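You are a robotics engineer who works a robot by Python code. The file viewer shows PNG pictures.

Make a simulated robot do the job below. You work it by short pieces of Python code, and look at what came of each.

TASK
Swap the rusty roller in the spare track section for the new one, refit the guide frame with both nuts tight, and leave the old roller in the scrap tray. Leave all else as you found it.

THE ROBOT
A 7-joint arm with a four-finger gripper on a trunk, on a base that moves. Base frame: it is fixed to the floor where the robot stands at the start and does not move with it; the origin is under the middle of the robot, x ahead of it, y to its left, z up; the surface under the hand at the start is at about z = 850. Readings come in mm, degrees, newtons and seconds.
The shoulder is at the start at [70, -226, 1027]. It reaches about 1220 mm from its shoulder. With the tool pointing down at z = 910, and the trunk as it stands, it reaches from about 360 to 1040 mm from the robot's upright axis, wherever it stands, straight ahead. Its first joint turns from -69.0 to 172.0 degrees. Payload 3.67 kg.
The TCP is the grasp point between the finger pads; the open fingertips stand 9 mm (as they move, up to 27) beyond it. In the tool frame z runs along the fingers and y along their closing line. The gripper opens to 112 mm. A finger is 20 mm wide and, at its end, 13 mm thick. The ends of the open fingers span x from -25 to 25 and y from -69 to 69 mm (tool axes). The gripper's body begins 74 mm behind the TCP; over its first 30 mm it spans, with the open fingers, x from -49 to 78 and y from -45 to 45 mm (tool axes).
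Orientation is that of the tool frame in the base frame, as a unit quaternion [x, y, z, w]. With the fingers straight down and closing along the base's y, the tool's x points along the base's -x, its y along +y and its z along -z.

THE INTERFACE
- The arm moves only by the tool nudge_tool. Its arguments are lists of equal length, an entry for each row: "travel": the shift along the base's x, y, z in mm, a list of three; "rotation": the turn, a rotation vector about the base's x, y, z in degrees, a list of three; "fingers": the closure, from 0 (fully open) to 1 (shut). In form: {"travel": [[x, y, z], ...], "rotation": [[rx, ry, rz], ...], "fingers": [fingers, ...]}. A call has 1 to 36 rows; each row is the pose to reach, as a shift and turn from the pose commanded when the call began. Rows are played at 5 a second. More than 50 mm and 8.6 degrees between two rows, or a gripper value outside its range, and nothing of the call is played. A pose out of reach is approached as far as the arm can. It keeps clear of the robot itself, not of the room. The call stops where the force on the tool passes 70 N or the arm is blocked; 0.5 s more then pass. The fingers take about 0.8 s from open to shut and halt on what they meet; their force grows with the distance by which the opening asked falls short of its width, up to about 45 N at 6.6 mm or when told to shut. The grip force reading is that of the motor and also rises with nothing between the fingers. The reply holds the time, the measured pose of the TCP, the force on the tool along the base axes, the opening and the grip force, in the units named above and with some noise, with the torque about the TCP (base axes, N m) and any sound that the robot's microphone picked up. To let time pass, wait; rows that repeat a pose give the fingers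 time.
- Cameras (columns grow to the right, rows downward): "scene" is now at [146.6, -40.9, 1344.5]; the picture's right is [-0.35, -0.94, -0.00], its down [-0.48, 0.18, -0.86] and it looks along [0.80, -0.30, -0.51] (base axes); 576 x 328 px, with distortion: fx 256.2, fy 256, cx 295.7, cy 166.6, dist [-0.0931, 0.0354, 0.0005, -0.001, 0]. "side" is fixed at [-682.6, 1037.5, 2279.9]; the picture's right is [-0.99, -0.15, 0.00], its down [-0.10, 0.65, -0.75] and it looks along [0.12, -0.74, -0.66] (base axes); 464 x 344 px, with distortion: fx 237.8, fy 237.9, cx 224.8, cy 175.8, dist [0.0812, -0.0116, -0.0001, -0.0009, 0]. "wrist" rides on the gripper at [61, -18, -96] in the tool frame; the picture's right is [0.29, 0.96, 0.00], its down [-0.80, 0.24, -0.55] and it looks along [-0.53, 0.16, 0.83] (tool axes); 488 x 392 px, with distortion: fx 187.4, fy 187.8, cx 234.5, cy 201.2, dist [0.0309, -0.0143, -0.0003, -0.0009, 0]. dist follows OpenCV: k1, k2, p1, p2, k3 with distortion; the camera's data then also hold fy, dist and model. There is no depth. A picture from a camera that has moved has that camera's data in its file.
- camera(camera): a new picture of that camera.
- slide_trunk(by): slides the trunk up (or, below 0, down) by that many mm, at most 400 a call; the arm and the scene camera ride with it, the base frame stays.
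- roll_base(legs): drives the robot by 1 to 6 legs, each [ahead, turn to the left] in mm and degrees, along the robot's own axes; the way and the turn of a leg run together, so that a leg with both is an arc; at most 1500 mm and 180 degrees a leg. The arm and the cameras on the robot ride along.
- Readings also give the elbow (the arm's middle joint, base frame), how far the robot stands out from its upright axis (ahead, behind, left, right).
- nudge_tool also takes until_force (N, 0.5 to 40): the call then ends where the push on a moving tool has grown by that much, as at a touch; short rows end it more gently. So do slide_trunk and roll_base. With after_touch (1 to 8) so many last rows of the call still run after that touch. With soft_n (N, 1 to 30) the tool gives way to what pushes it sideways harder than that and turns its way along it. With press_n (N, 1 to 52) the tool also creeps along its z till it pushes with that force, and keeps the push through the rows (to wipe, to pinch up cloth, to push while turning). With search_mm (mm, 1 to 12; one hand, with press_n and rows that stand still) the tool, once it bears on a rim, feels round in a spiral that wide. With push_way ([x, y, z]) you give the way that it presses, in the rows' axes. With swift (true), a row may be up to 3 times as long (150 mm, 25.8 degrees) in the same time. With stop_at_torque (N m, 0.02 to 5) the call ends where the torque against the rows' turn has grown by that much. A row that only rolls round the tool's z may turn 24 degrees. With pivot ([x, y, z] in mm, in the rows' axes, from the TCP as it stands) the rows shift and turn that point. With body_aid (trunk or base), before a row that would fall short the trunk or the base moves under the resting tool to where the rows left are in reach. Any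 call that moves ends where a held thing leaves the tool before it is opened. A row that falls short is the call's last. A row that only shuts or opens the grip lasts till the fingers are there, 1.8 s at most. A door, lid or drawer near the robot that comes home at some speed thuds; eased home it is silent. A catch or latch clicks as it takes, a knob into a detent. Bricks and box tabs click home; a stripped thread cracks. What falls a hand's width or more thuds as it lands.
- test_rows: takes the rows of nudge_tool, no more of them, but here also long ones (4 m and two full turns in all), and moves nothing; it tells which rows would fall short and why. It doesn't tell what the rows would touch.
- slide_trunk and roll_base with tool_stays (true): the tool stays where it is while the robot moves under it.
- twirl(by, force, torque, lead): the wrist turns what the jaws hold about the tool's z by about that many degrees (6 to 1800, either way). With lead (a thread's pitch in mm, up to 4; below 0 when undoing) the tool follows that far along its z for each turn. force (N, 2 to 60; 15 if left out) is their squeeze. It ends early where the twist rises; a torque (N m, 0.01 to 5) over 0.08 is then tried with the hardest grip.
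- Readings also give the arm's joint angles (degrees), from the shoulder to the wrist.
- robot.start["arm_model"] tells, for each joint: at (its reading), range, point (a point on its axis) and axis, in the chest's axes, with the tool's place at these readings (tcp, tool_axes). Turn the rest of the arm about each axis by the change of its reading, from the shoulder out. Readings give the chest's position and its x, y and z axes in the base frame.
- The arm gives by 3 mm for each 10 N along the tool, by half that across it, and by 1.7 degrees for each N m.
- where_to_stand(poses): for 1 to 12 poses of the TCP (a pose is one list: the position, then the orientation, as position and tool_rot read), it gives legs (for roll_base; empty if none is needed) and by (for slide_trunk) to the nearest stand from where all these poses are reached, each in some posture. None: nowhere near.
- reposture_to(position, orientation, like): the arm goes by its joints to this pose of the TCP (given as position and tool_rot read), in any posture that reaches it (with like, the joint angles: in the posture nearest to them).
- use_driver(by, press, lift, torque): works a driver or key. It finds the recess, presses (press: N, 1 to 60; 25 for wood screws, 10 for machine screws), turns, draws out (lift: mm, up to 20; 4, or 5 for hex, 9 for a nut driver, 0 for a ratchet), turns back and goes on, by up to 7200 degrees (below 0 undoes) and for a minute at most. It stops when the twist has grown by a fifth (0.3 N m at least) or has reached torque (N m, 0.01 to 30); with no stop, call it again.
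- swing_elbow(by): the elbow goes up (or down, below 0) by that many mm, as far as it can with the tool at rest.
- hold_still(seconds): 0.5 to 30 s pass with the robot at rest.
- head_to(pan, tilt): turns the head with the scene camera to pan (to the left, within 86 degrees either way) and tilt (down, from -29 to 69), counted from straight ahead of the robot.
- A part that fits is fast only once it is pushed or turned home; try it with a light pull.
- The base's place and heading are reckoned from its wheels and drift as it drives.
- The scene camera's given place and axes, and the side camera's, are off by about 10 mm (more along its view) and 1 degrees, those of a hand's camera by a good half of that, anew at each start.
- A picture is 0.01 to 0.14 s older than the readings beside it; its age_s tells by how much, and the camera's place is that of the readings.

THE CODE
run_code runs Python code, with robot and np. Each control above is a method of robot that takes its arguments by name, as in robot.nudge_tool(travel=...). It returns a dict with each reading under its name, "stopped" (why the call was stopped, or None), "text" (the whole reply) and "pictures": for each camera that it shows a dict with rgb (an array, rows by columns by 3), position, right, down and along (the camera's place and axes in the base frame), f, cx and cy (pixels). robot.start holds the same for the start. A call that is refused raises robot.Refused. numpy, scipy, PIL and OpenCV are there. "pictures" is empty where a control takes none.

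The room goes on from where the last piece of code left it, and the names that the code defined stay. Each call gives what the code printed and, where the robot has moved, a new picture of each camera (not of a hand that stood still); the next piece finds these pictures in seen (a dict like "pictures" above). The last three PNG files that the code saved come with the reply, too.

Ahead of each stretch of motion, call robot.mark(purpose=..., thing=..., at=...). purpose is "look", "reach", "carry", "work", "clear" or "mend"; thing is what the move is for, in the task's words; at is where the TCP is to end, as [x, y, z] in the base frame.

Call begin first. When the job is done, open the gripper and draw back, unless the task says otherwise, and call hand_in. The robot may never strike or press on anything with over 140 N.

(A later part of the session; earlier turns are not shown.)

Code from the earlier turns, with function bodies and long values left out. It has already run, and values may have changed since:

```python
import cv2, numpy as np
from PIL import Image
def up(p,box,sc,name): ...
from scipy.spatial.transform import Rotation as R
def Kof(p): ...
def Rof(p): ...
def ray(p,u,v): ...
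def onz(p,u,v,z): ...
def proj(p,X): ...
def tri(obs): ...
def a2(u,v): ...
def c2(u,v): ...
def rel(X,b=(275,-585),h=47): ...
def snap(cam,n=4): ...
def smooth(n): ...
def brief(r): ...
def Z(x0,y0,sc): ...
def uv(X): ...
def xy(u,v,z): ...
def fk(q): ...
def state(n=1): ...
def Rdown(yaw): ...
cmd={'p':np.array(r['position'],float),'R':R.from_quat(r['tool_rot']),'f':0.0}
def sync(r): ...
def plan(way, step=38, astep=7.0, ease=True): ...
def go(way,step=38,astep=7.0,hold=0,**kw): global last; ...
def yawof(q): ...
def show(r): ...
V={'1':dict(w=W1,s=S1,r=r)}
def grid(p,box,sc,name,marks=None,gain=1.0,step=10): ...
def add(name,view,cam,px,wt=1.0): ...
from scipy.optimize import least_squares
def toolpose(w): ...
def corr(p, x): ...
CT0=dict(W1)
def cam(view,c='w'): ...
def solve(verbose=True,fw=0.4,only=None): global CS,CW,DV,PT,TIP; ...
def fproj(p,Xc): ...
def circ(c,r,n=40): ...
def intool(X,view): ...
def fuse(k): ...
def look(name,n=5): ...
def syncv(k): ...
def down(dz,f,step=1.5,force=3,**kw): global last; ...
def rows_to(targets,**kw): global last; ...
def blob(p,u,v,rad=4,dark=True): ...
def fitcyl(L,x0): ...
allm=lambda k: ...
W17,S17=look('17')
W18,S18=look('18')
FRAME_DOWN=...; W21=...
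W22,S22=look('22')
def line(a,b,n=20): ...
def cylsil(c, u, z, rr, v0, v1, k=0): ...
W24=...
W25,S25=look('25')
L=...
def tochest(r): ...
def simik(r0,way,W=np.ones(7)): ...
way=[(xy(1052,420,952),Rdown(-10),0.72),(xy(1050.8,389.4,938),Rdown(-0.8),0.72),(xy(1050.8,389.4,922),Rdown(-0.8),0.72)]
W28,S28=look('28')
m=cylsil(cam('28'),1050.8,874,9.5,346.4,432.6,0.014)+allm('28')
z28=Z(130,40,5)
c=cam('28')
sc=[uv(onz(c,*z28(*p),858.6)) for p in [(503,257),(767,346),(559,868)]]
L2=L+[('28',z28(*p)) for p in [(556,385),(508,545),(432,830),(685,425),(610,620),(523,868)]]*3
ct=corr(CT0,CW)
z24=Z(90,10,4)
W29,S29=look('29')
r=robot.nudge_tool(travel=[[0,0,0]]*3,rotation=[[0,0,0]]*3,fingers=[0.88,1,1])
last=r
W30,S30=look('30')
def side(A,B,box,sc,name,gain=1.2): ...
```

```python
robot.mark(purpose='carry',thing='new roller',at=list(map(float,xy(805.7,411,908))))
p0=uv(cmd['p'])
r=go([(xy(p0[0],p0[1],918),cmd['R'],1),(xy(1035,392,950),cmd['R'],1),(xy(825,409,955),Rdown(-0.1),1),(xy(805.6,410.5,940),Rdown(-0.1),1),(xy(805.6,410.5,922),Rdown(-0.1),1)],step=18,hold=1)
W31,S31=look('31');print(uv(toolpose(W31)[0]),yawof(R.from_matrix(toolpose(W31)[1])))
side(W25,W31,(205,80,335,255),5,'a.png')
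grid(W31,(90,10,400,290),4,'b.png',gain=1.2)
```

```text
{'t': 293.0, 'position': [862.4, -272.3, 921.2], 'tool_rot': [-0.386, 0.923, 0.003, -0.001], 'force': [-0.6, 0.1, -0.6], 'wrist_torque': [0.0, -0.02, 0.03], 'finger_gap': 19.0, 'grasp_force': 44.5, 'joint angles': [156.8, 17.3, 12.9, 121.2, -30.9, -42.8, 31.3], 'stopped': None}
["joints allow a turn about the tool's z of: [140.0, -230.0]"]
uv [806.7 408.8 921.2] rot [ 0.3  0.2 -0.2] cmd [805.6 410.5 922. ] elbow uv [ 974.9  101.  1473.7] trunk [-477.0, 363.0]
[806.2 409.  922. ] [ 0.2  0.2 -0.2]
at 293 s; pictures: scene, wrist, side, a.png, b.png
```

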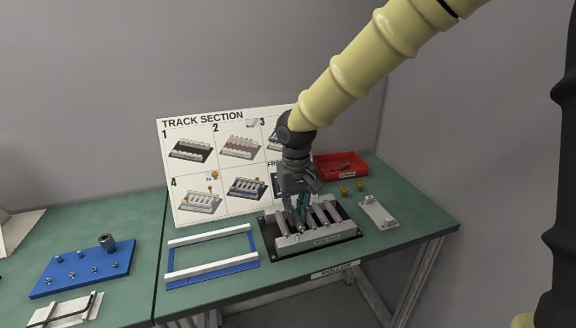

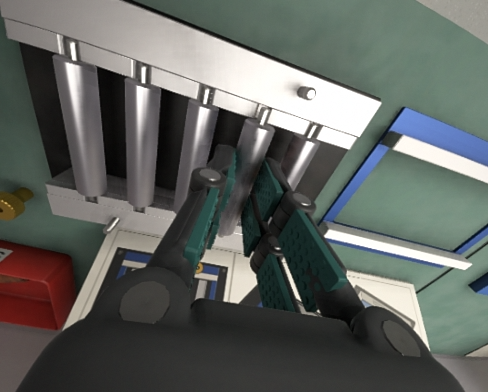

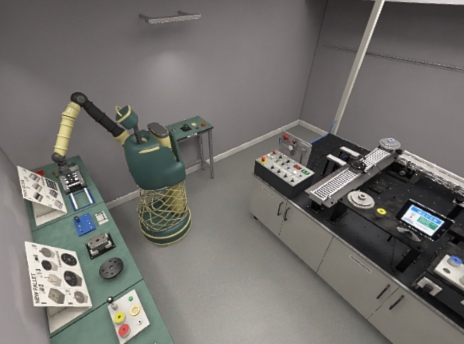

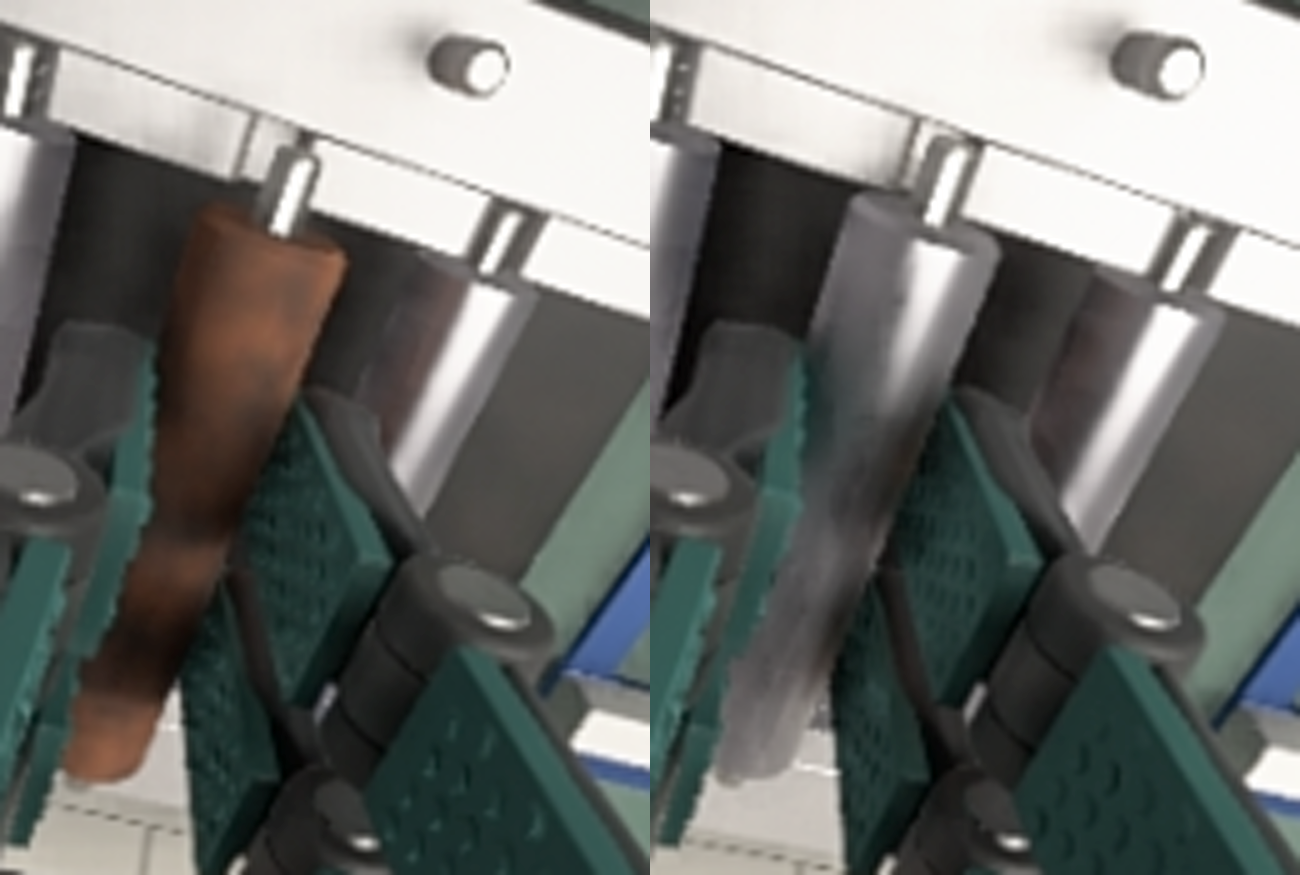

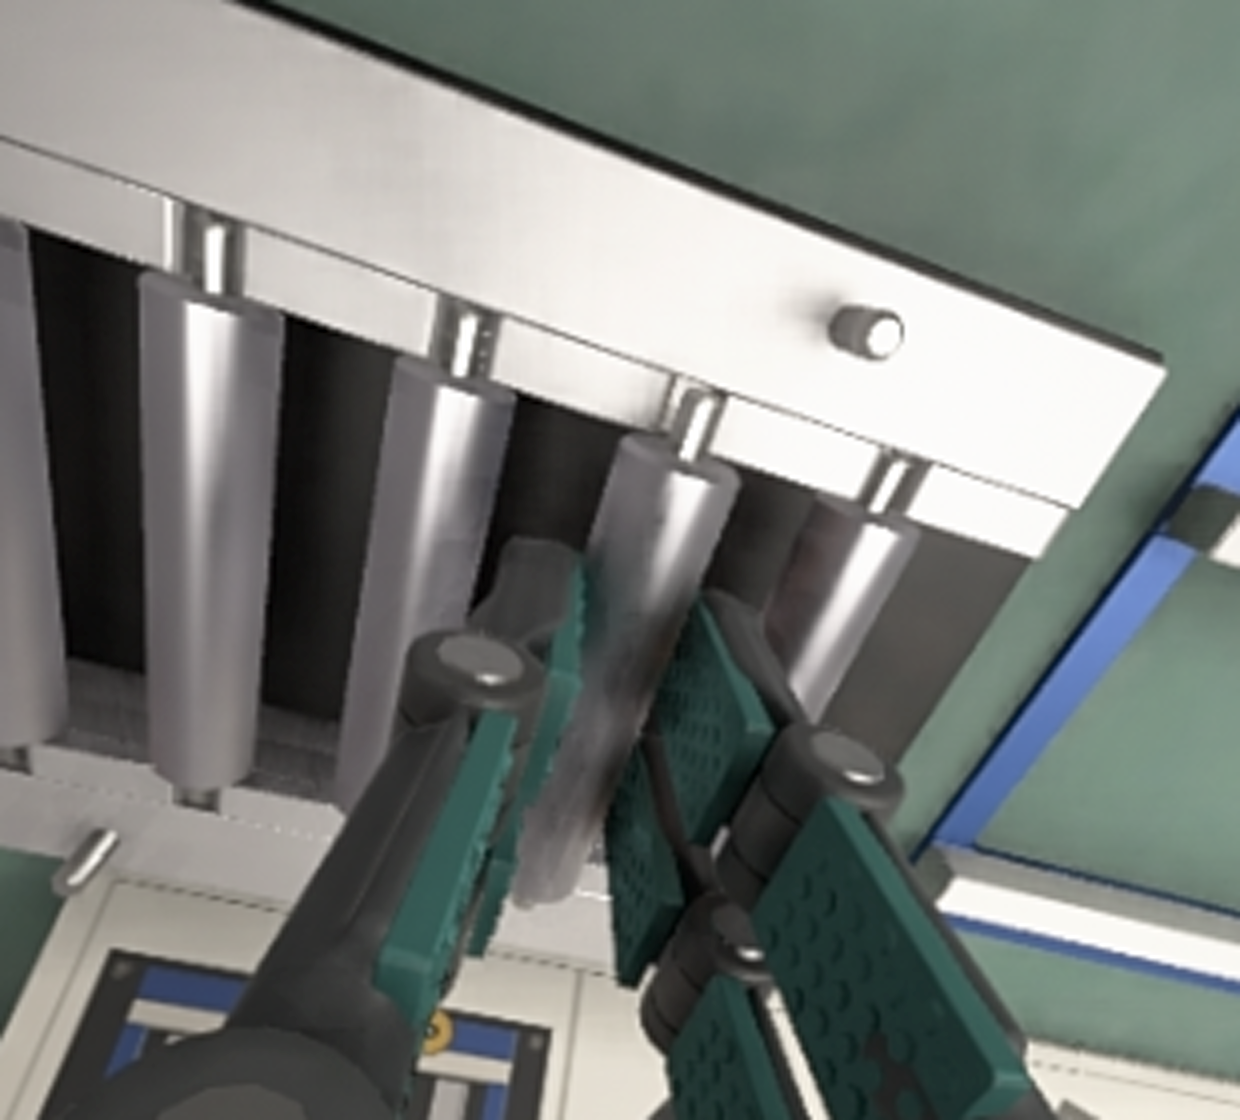

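```python
from scipy.ndimage import map_coordinates, gaussian_filter
def gray(p): 
    g=p['rgb'].astype(np.float32).mean(2);return g
def raysN(p,px):
    x=cv2.undistortPoints(np.array(px,float).reshape(-1,1,2),Kof(p),np.array(p['dist'],float))[:,0]
    return np.c_[x,np.ones(len(x))]@Rof(p)
def register(ref,cur,feats,half=7,search=5,verbose=True):
    # feats: (pixel in ref, height); returns the shift of the true tool pose from cur's believed one, in ref's frame
    gr,gc=gray(ref),gray(cur);Xs=[];ms=[]
    for px,z in feats:
        X=onz(ref,*px,z);c0=proj(cur,X)[0]
        up_=4;g=np.arange(-half*up_,half*up_+1)/up_;uu,vv=np.meshgrid(g+c0[0],g+c0[1])
        d=raysN(cur,np.c_[uu.ravel(),vv.ravel()]);o=np.array(cur['position']);Pw=o+d*((z-o[2])/d[:,2])[:,None]
        pr=proj(ref,Pw);T=map_coordinates(gr,[pr[:,1],pr[:,0]],order=3,mode='nearest').reshape(uu.shape).astype(np.float32)
        g2=np.arange(-(half+search)*up_,(half+search)*up_+1)/up_;u2,v2=np.meshgrid(g2+c0[0],g2+c0[1])
        I=map_coordinates(gc,[v2,u2],order=3,mode='nearest').astype(np.float32)
        M=cv2.matchTemplate(I,T,cv2.TM_CCOEFF_NORMED);_,mx,_,loc=cv2.minMaxLoc(M)
        if mx>0.75: Xs.append(X);ms.append(c0+np.array(loc)/up_-search)
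        elif verbose: print('weak',px,round(mx,2))
    Xs=np.array(Xs);ms=np.array(ms);tp,Rt=toolpose(uncorr(cur))
    def camx(x):
        q=dict(cur);Rd=R.from_rotvec(np.radians(x[3:])).as_matrix();M=Rof(cur)@Rd.T
        q['right'],q['down'],q['along']=M;q['position']=tp+Rd@(np.array(cur['position'])-tp)+x[:3];return q
    so=least_squares(lambda x:np.r_[((proj(camx(x),Xs)-ms)/0.25).ravel(),x[:3]/1.5,x[3:]/0.12],np.zeros(6),loss='soft_l1')
    x=so.x;p=tp+x[:3];Rn=R.from_rotvec(x[3:],degrees=True)*R.from_matrix(Rt)
    if verbose: print('res',np.round(proj(camx(x),Xs)-ms,1).tolist());print('tool now',np.round(uv(p),2).tolist(),np.round(yawof(Rn),2).tolist(),' ref',np.round(uv(toolpose(uncorr(ref))[0]),2).tolist(),np.round(yawof(R.from_matrix(toolpose(uncorr(ref))[1])),2).tolist())
    return p,Rn
def uncorr(p):
    q=dict(p);M=R.from_rotvec(np.radians(CW[:3])).as_matrix().T@Rof(p);q['right'],q['down'],q['along']=M;q['position']=np.array(p['position'])-M.T@CW[3:];return q
FB=[(z24(*p),z) for p,z in [((1220,383),890.3),((1075,583),890.3),((1118,532),890.3),((935,478),889),((460,320),889),((170,215),889),((170,845),889),((918,345),905),((30,925),905)]]+[((52,38),889),((80,211),889)]
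pn,Rn=register(cam('24'),cam('31'),FB,half=6)
register(cam('24'),cam('25'),FB,half=6)
for n,p,zt in [('axle tip',(703,390),23.3),('body end L',(622,439),23.3),('body end R',(740,478),23.3)]:
    d=ray(ct,*z24(*p));o=ct['position'];print(n,o+d*(zt-o[2])/d[2])
# the slot's end walls and block faces, in the seated view
c=cam('24')
print('front wall',uv(onz(c,*z24(620,369),890.3)),'front face',uv(onz(c,*z24(560,424),890.3)),uv(onz(c,*z24(1075,583),890.3)))
print('neighbour ends',uv(onz(c,*z24(378,372),885.5)),uv(onz(c,*z24(508,408),885.5)),uv(onz(c,*z24(619,448),885.5)),uv(onz(c,*z24(738,486),885.5)))
print('back wall',uv(onz(c,*z24(168,847),890.3)),'back face',uv(onz(c,*z24(270,838),890.3)),uv(onz(c,*z24(60,795),890.3)))
```

```text
res [[-0.1, 0.1], [-0.1, -0.0], [0.1, -0.2], [0.1, 0.1], [-0.1, -0.0], [0.1, -0.0], [-0.2, 0.2], [0.2, -0.1], [0.2, -0.2], [-0.1, 0.1], [-0.1, 0.0]]
tool now [806.44, 409.93, 920.86] [0.18, 0.17, -0.2]  ref [806.03, 409.77, 908.51] [-0.09, 0.2, -0.15]
res [[-0.2, -0.1], [0.0, 0.0], [0.1, -0.0], [-0.1, -0.1], [-0.0, 0.0], [-0.0, -0.1], [-0.1, 0.1], [0.1, 0.1], [0.3, -0.1], [0.1, 0.0], [-0.3, 0.0]]
tool now [806.52, 409.0, 934.58] [-0.05, 0.09, -0.15]  ref [806.03, 409.77, 908.51] [-0.09, 0.2, -0.15]
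axle tip [53.3 -0.5 23.3]
body end L [43.9 -9.5 23.3]
body end R [43.9  9.5 23.3]
front wall [819.  356.8 890.3] front face [824.9 365.6 890.3] [740.7 364.8 890.3]
neighbour ends [850.9 367.4 885.5] [832.4 366.6 885.5] [815.4 367.  885.5] [796.3 367.  885.5]
back wall [876.9 460.5 890.3] back face [858.4 452.8 890.3] [895.6 453.  890.3]
at 293 s; pictures: none, as the robot has not moved
```

```python
def down2(du,dv,dz,f,step=1.5,force=3,first=3,dyaw=0,**kw):
    global last
    n=int(np.ceil(dz/step));off=xy(du,dv,0)
    tr=[[float(a) for a in off*min(1,(i+1)/first)+[0,0,-dz*(i+1)/n]] for i in range(n)]
    ro=[[0,0,dyaw*min(1,(i+1)/first)] for i in range(n)]
    r=robot.nudge_tool(travel=tr,rotation=ro,fingers=[f]*n,until_force=force,**kw)
    cmd['p']=cmd['p']+off;cmd['R']=R.from_euler('z',dyaw,degrees=True)*cmd['R']
    if r['stopped']: cmd['p'][2]=r['position'][2]
    else: cmd['p'][2]-=dz
    cmd['f']=f;last=r;show(r);return r
r=down2(-0.6,1.0,17,1.0,step=1.5,force=4,first=2)
W32,S32=look('32')
pn,Rn=register(cam('24'),cam('32'),FB,half=6)
side(W24,W32,(205,80,335,255),5,'a.png')
```

```text
{'t': 294.3, 'position': [863.4, -269.6, 918.8], 'tool_rot': [-0.385, 0.923, 0.003, -0.001], 'force': [-0.9, -1.2, 0.9], 'wrist_torque': [0.01, 0.01, -0.02], 'finger_gap': 19.0, 'grasp_force': 44.4, 'joint angles': [156.4, 17.1, 12.9, 121.0, -30.9, -42.6, 31.4], 'stopped': "stopped in row 4: the force on the tool changed by as much as was asked; the commanded pose now lies on the row's line, as far along as the tool got"}
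["joints allow a turn about the tool's z of: [140.0, -230.0]", "stopped in row 4: the force on the tool changed by as much as was asked; the commanded pose now lies on the row's line, as far along as the tool got"]
uv [805.5 411.5 918.8] rot [ 0.3  0.2 -0.3] cmd [805.  411.5 918.8] elbow uv [ 971.5  102.9 1474.2] trunk [-476.0, 364.0]
res [[0.1, -0.1], [-0.2, -0.2], [-0.0, -0.0], [-0.1, 0.1], [-0.0, 0.1], [0.0, -0.0], [-0.1, 0.1], [0.2, 0.1], [0.2, -0.1], [0.0, -0.0], [-0.1, 0.0]]
tool now [805.61, 411.63, 918.43] [0.2, 0.15, -0.23]  ref [806.03, 409.77, 908.51] [-0.09, 0.2, -0.15]
at 294 s; pictures: scene, wrist, side, a.png
```

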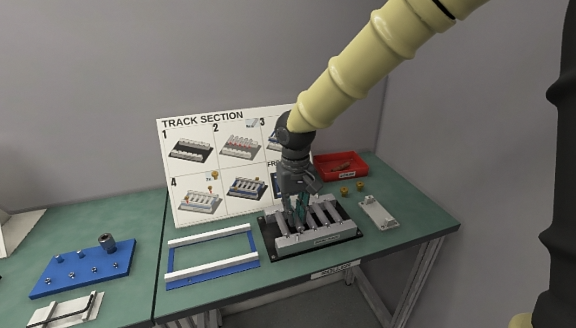

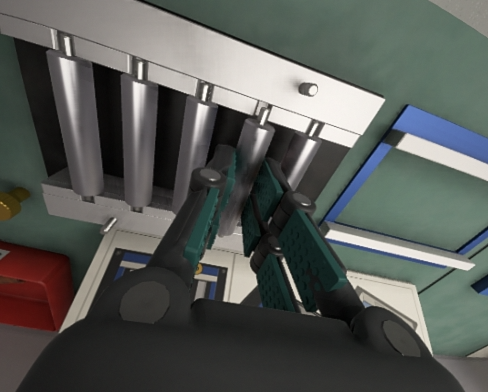

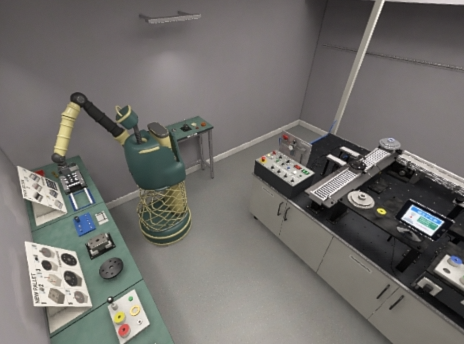

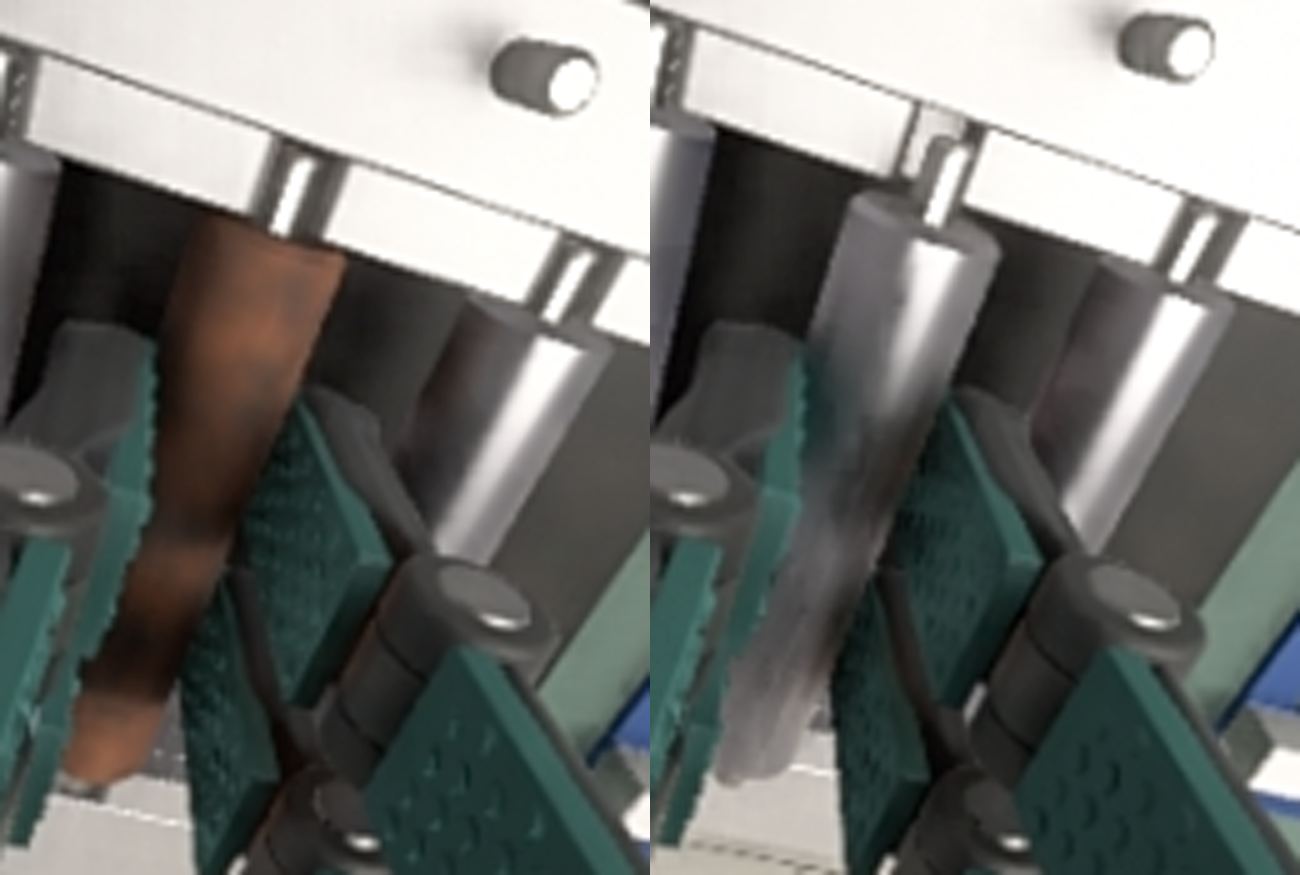

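```python
r=down2(0.15,-1.0,14,1.0,step=1.2,force=5,first=2)
W33,S33=look('33')
pn,Rn=register(cam('24'),cam('33'),FB,half=6)
side(W24,W33,(205,80,335,255),5,'a.png')
```

```text
{'t': 297.2, 'position': [863.2, -270.7, 909.2], 'tool_rot': [-0.385, 0.923, 0.002, -0.001], 'force': [0.5, -0.9, 1.0], 'wrist_torque': [-0.11, -0.03, 0.09], 'finger_gap': 19.0, 'grasp_force': 43.7, 'joint angles': [155.6, 16.8, 12.6, 121.3, -31.1, -41.4, 31.5], 'stopped': "stopped in row 12: the force on the tool changed by as much as was asked; the commanded pose now lies on the row's line, as far along as the tool got"}
["joints allow a turn about the tool's z of: [140.0, -230.0]", "stopped in row 12: the force on the tool changed by as much as was asked; the commanded pose now lies on the row's line, as far along as the tool got"]
uv [806.1 410.5 909.2] rot [ 0.2  0.2 -0.3] cmd [805.2 410.5 909.2] elbow uv [ 970.5  106.1 1468.2] trunk [-476.0, 364.0]
res [[-0.1, -0.2], [0.1, 0.0], [0.1, -0.1], [0.0, 0.1], [-0.0, 0.1], [-0.0, -0.0], [-0.2, -0.1], [-0.1, 0.1], [0.0, 0.0], [0.0, -0.1], [0.1, 0.0]]
tool now [805.67, 411.4, 908.37] [0.13, 0.27, -0.19]  ref [806.03, 409.77, 908.51] [-0.09, 0.2, -0.15]
at 297 s; pictures: scene, wrist, side, a.png
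```

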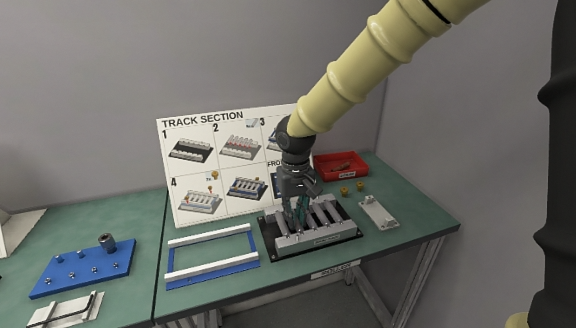

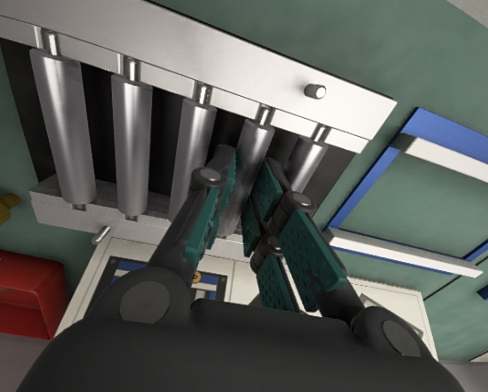

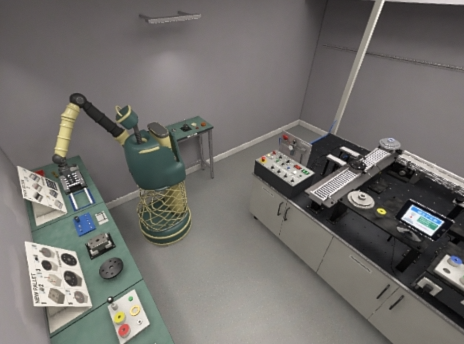

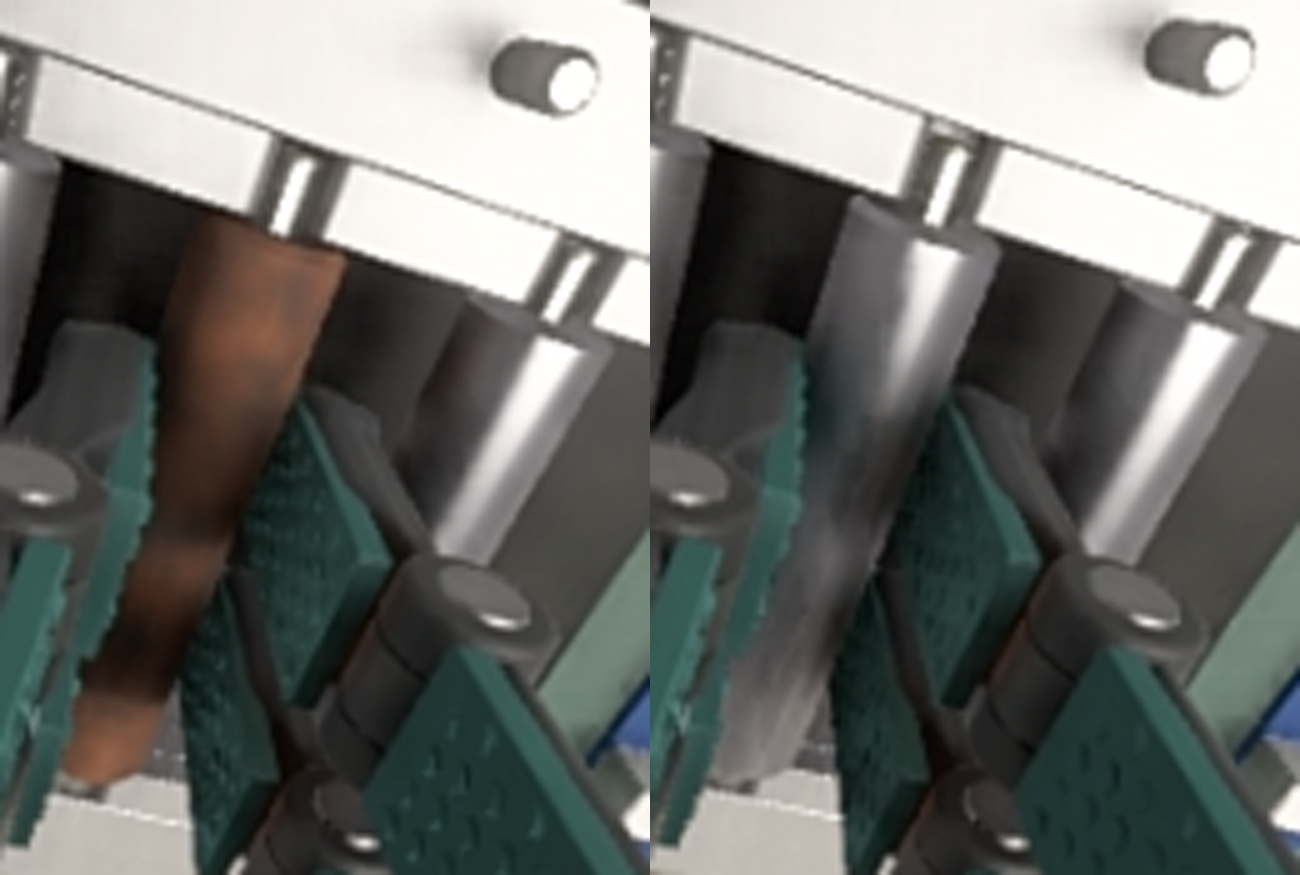

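```python
robot.mark(purpose='clear',thing='new roller',at=list(map(float,cmd['p']+[0,0,28])))
p=cmd['p'].copy();q=cmd['R']
r=rows_to([(p,q,0.785),(p,q,0.785),(p,q,0.785)]+[(p+[0,0,z],q,0.785) for z in (4,11,20,28)])
W34,S34=look('34')
side(W22,W34,(60,20,330,250),2.6,'a.png')
grid(W34,(150,60,340,250),6,'b.png',gain=1.2)
```

```text
{'t': 299.5, 'position': [864.0, -269.6, 937.2], 'tool_rot': [-0.385, 0.923, 0.002, -0.001], 'force': [0.0, -0.1, -0.3], 'wrist_torque': [0.04, 0.02, -0.04], 'finger_gap': 23.6, 'grasp_force': 0.1, 'joint angles': [158.0, 17.3, 13.1, 120.5, -29.8, -44.6, 30.4], 'stopped': None}
["joints allow a turn about the tool's z of: [140.0, -230.0]"]
uv [805.9 411.9 937.2] rot [ 0.2  0.2 -0.3] cmd [805.2 410.5 937.2] elbow uv [ 973.1   92.3 1477.3] trunk [-476.0, 364.0]
at 300 s; pictures: scene, wrist, side, a.png, b.png
```

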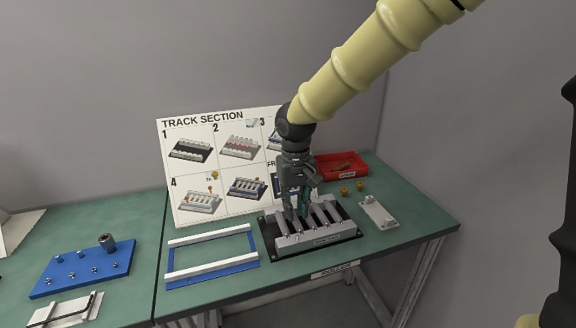

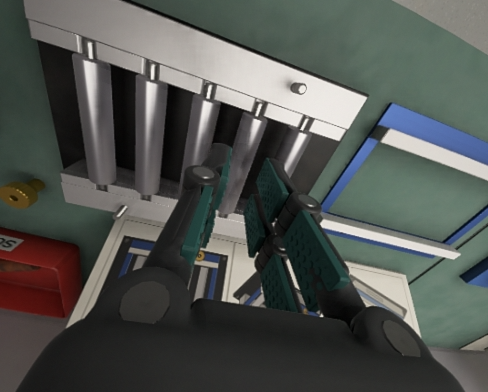

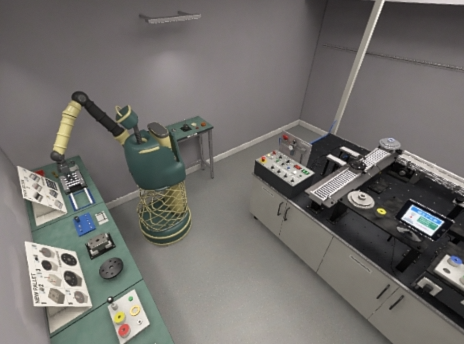

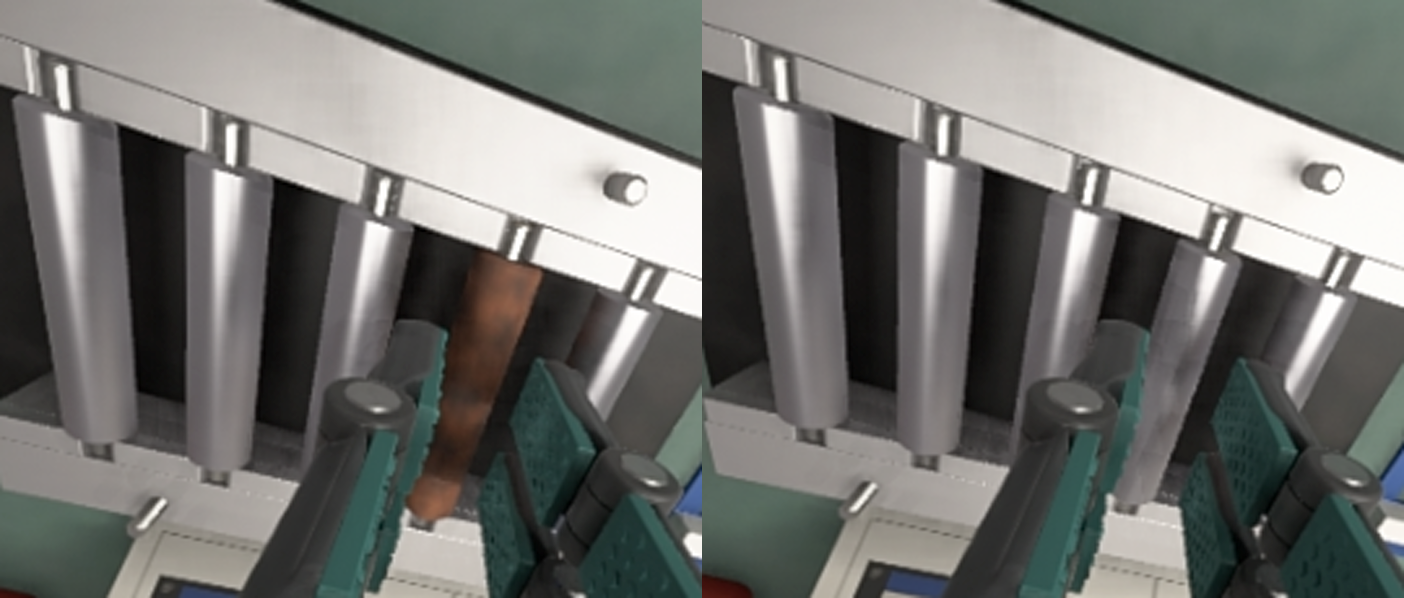

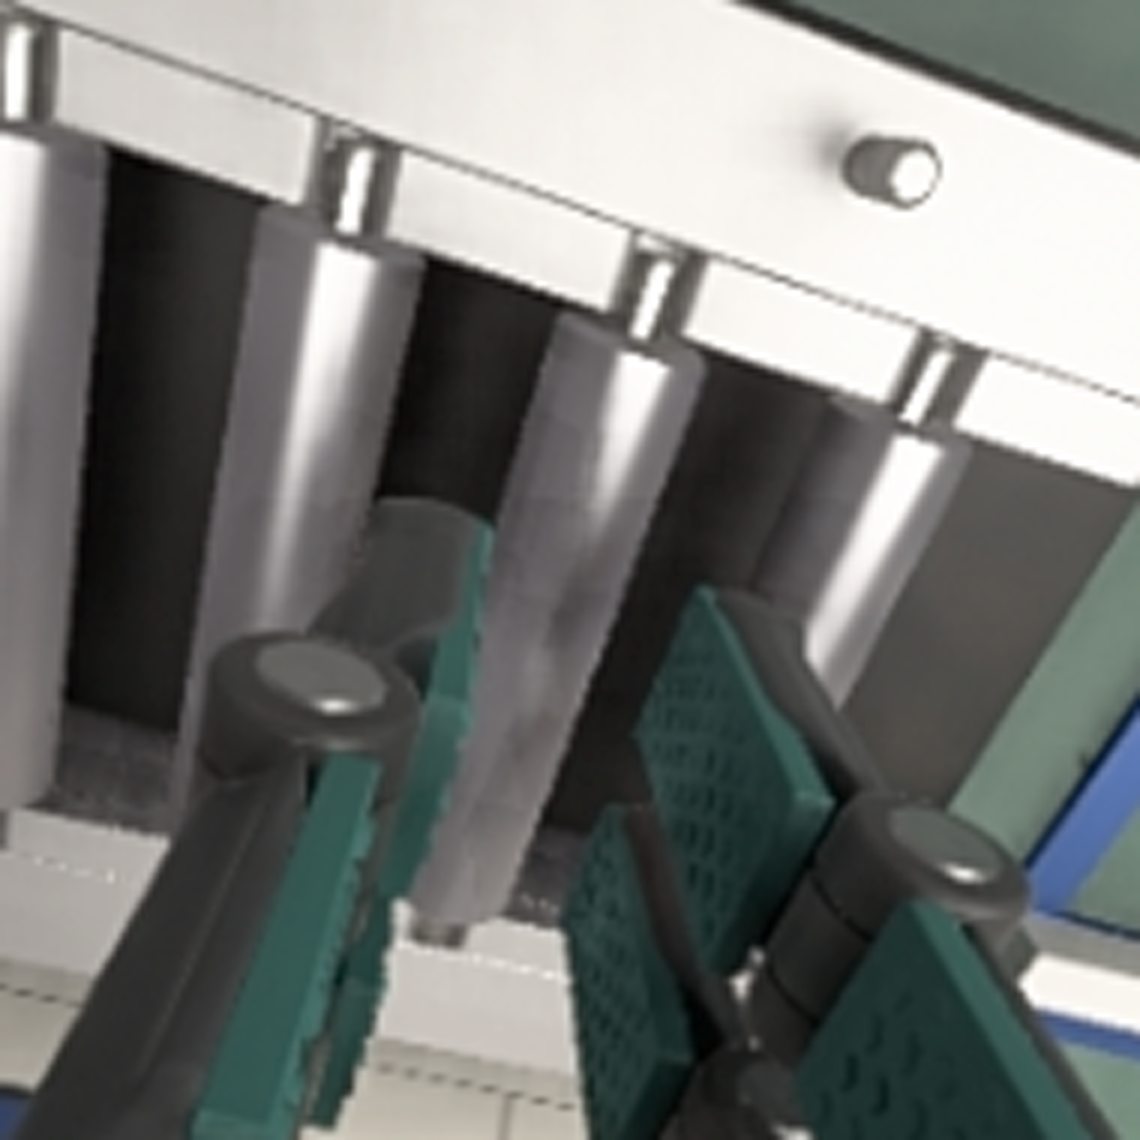

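```python
robot.mark(purpose='reach',thing='guide frame',at=list(map(float,xy(589,352.5,883.5))))
Rf=FRAME_DOWN[1]
r=go([(xy(785,404,955),Rdown(-8),0.78),(xy(620,360,950),Rdown(-72),0.76),(xy(588,351.8,918),Rdown(-89),0.76),(xy(588,351.8,884.2),Rf,0.76)],step=22,astep=6.8,hold=1)
W35,S35=look('35')
z16=Z(130,0,3.5)
FF=[(z16(*p),z) for p,z in [((391,335),853.2),((645,100),853.2),((1103,305),853.2),((1168,230),853.2),((322,905),853.2),((272,976),869)]]
pn,Rn=register(cam('21'),cam('35'),FF,half=6)
side(W21,W35,(170,0,488,300),2.2,'a.png')
```

```text
{'t': 304.1, 'position': [667.5, -160.8, 884.4], 'tool_rot': [0.378, 0.926, 0.001, -0.001], 'force': [1.2, 0.0, -0.6], 'wrist_torque': [0.01, 0.0, 0.0], 'finger_gap': 26.6, 'grasp_force': 0.1, 'joint angles': [157.8, -10.6, 22.5, 122.2, 1.5, -33.2, 115.3], 'stopped': None}
["joints allow a turn about the tool's z of: [20.0, -350.0]"]
uv [589.4 352.1 884.4] rot [  0.1   0.2 -90. ] cmd [588.  351.8 884.2] elbow uv [ 718.1   87.2 1487.1] trunk [-476.0, 364.0]
res [[-0.0, -0.1], [-0.1, -0.0], [0.1, -0.0], [-0.1, 0.1], [-0.0, 0.0], [0.2, 0.1]]
tool now [590.96, 352.7, 883.78] [0.07, 0.12, -89.97]  ref [589.13, 352.93, 883.51] [0.07, -0.17, -90.25]
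at 304 s; pictures: scene, wrist, side, a.png
```

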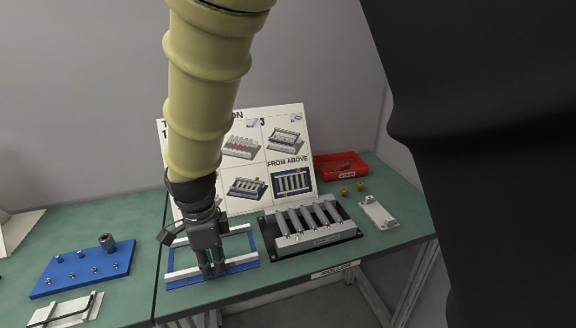

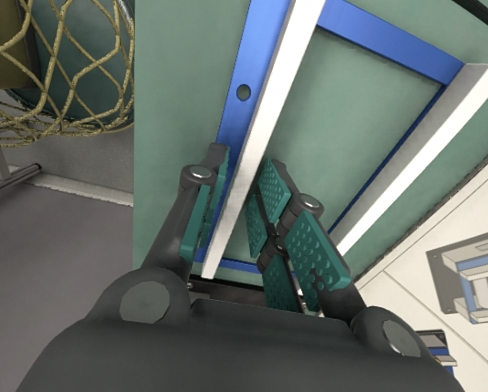

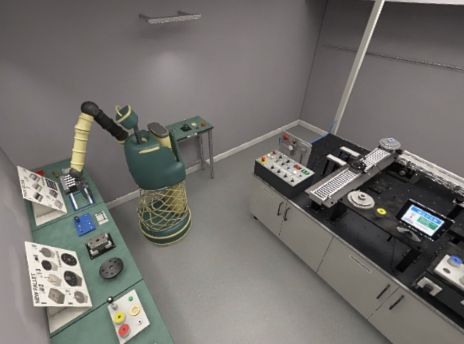

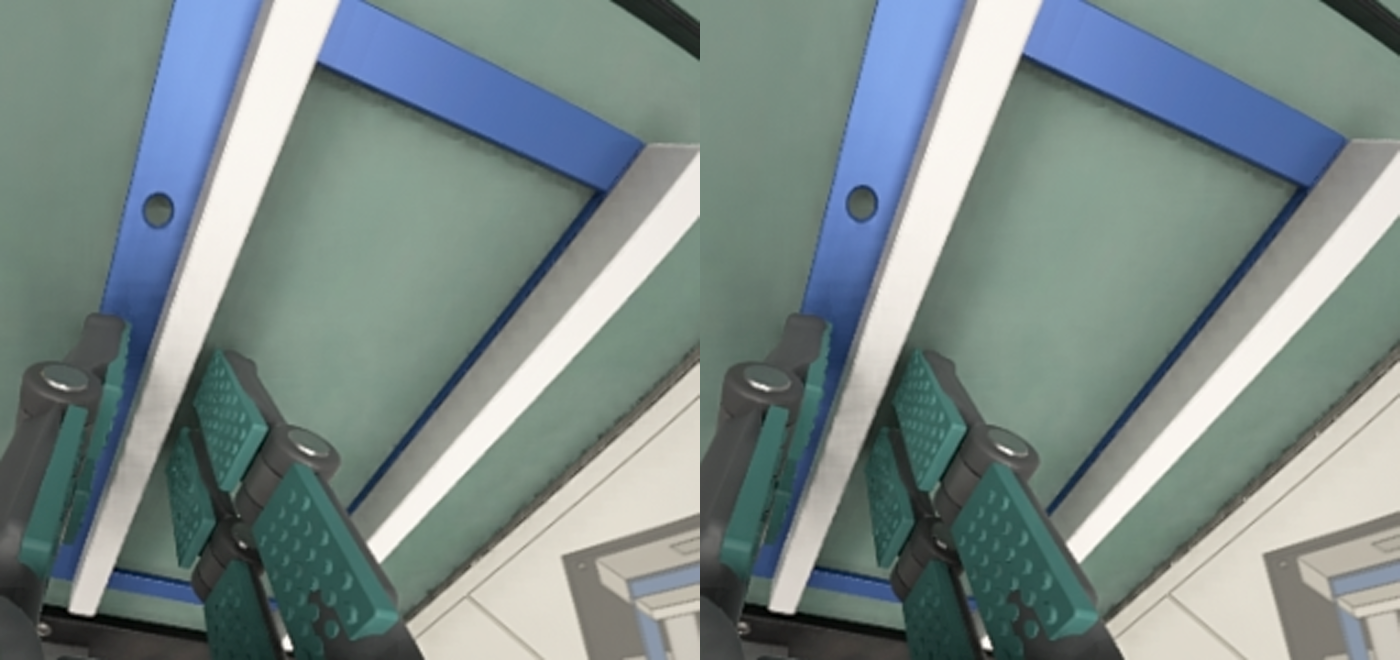

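```python
p=cmd['p']+xy(-1.5,0.2,-0.3);q=cmd['R']
r=rows_to([(p,q,0.8),(p,q,0.86),(p,q,1),(p,q,1)])
W36,S36=look('36')
robot.mark(purpose='carry',thing='guide frame',at=list(map(float,xy(842,359,924))))
p0=uv(cmd['p'])
r=go([(xy(p0[0],p0[1],940),q,1),(xy(608,352.5,958),q,1),(xy(825,357.5,960),q,1),(xy(841.5,358,954),q,1),(xy(841.5,358,944),q,1)],step=20,hold=2)
W37,S37=look('37');print(uv(toolpose(W37)[0]),yawof(R.from_matrix(toolpose(W37)[1])))
side(W18,W37,(200,20,420,260),3.2,'a.png')
grid(W37,(130,0,488,330),3.5,'b.png',gain=1.2)
```

```text
{'t': 305.4, 'position': [666.7, -158.9, 884.0], 'tool_rot': [0.381, 0.924, 0.001, 0.0], 'force': [-0.6, 1.0, -0.4], 'wrist_torque': [0.25, 0.06, 0.17], 'finger_gap': 12.1, 'grasp_force': 44.5, 'joint angles': [157.8, -10.9, 22.6, 122.0, 1.8, -33.3, 115.7], 'stopped': None}
['mean force: [-0.25, -0.08, 0.05]', "joints allow a turn about the tool's z of: [20.0, -350.0]"]
uv [587.5 352.9 884. ] rot [  0.1   0.  -90.4] cmd [586.5 352.  883.9] elbow uv [ 713.1   86.7 1488.4] trunk [-476.0, 364.0]
{'t': 309.8, 'position': [854.0, -333.7, 944.3], 'tool_rot': [0.381, 0.924, 0.0, -0.001], 'force': [-0.7, -0.3, -2.2], 'wrist_torque': [-0.07, 0.06, -0.01], 'finger_gap': 12.1, 'grasp_force': 44.7, 'joint angles': [165.3, 7.5, 1.1, 127.3, -11.9, -38.8, 100.8], 'stopped': None}
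['mean force: [0.25, -0.07, -2.72]', "joints allow a turn about the tool's z of: [100.0, -320.0]"]
uv [843.6 359.1 944.3] rot [ -0.    0.1 -90.4] cmd [841.5 358.  944. ] elbow uv [ 895.9   37.3 1521.5] trunk [-476.0, 364.0]
[844.2 358.9 943.9] [ -0.1   0.1 -90.4]
at 310 s; pictures: scene, wrist, side, a.png, b.png
```

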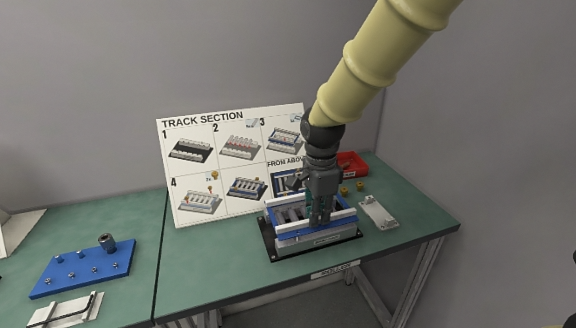

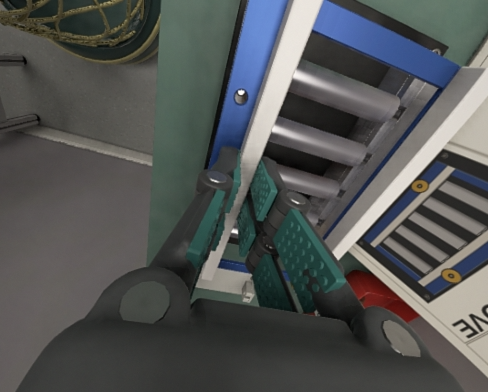

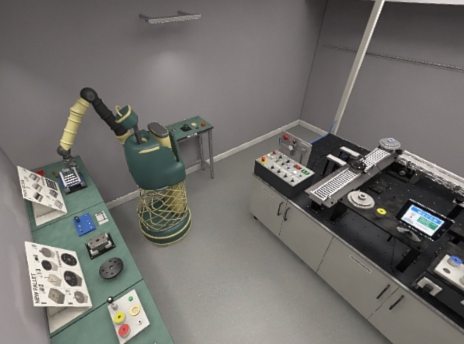

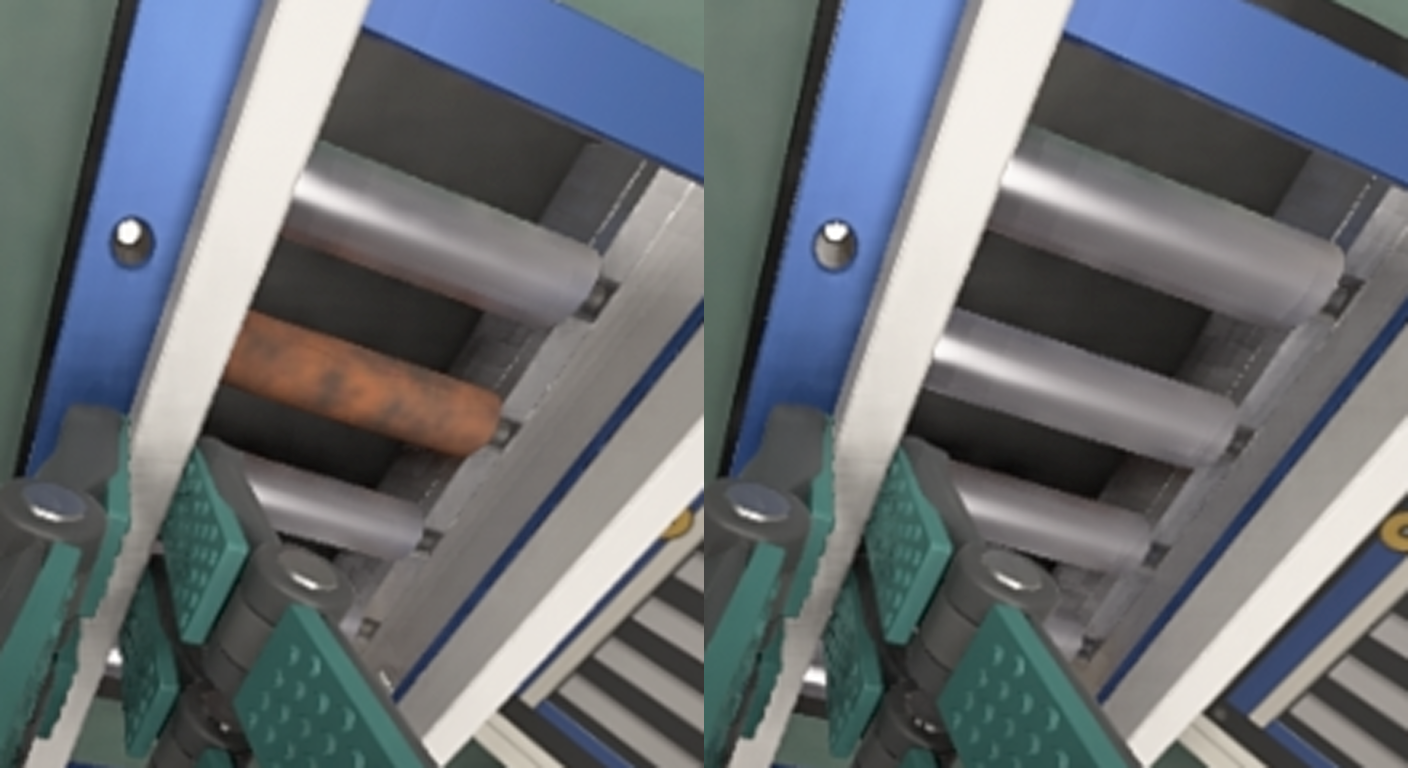

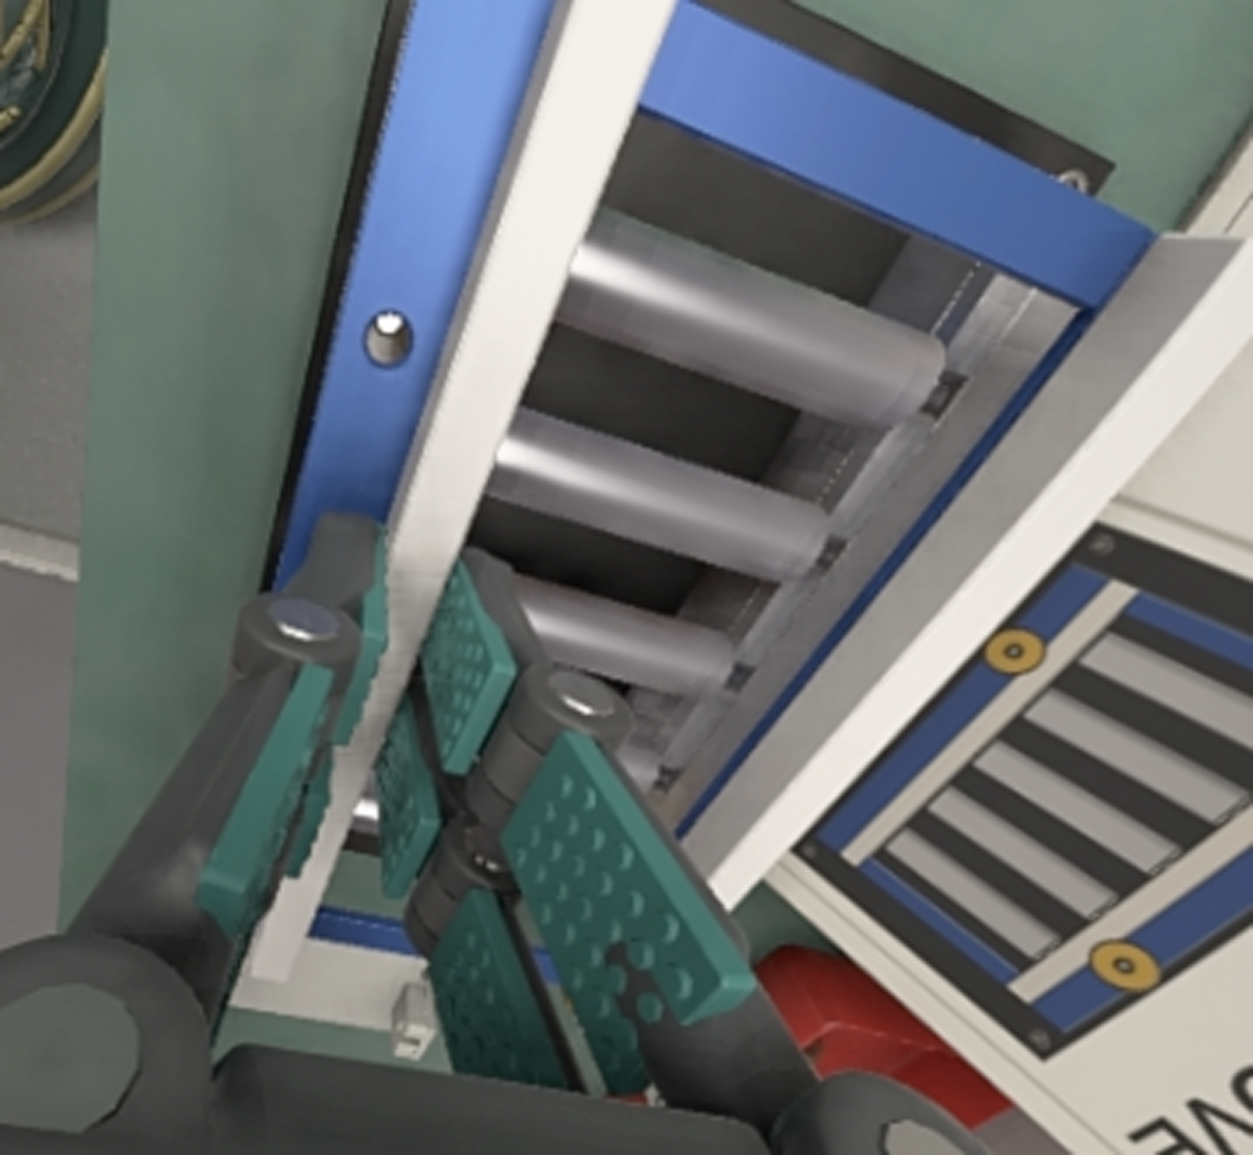

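```python
F18=[(z16(*p),z) for p,z in [((900,395),888),((797,543),888),((712,660),888),((1074,932),938.2),((1000,1005),943),((850,304),857),((893,360),890)]]
pn,Rn=register(cam('18'),cam('37'),F18,half=4)
F17=[(z16(*p),z) for p,z in [((1067,697),882.7),((1183,1042),938.2),((1190,172),856.4),((1088,1115),943),((1167,584),872),((836,898),872)]]
pn,Rn=register(cam('17'),cam('37'),F17,half=4)
# the frame in the hand, against the first grip
def inhand(k,z=30.2):
    g=dict(ct);g['rgb']=V[k]['w']['rgb'];g['position']=ct['position']*[1,-1,-1];M=Rof(ct)*[1,-1,-1];g['right'],g['down'],g['along']=M;return g
def match(a,b,px,half=6,search=4,up_=8):
    ga,gb=gray(a),gray(b);g=np.arange(-half*up_,half*up_+1)/up_;uu,vv=np.meshgrid(g+px[0],g+px[1]);T=map_coordinates(ga,[vv,uu],order=3).astype(np.float32)
    g2=np.arange(-(half+search)*up_,(half+search)*up_+1)/up_;u2,v2=np.meshgrid(g2+px[0],g2+px[1]);I=map_coordinates(gb,[v2,u2],order=3).astype(np.float32)
    _,mx,_,loc=cv2.minMaxLoc(cv2.matchTemplate(I,T,cv2.TM_CCOEFF_NORMED));return np.array(px)+np.array(loc)/up_-search,mx
def tplane(px,z): d=ray(ct,*px);o=ct['position'];return o+d*(z-o[2])/d[2]
for p,z in [((645,100),30.2),((1100,305),30.2),((1160,230),30.2),((272,976),14.4)]:
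    a=z16(*p);b,mx=match(W17,W37,a);print(p,np.round(tplane(b,z)-tplane(a,z),2).tolist(),round(mx,2))
side(W17,W37,(228,82,256,110),22,'a.png',gain=1.0)
```

```text
weak (357.3571428571429, 154.78571428571428) 0.54
res [[0.3, -0.6], [-0.1, 0.2], [-0.0, 0.0], [-0.1, -0.2], [-0.1, 0.5], [0.1, -0.1]]
tool now [843.73, 358.52, 943.08] [-0.22, 0.17, -90.5]  ref [842.19, 358.97, 954.2] [-0.11, -0.11, -90.22]
res [[-0.1, -0.1], [0.1, -0.0], [-0.1, -0.1], [-0.3, -0.4], [1.0, 0.5], [0.0, 0.5]]
tool now [844.51, 359.05, 942.81] [-0.11, 0.21, -90.45]  ref [842.39, 359.18, 923.65] [0.07, -0.17, -90.19]
(645, 100) [-0.63, 0.01, 0.0] 0.99
(1100, 305) [-0.48, -0.05, 0.0] 0.98
(1160, 230) [-0.71, -0.07, 0.0] 0.74
(272, 976) [-0.99, 0.22, 0.0] 0.97
at 310 s; pictures: a.png
```

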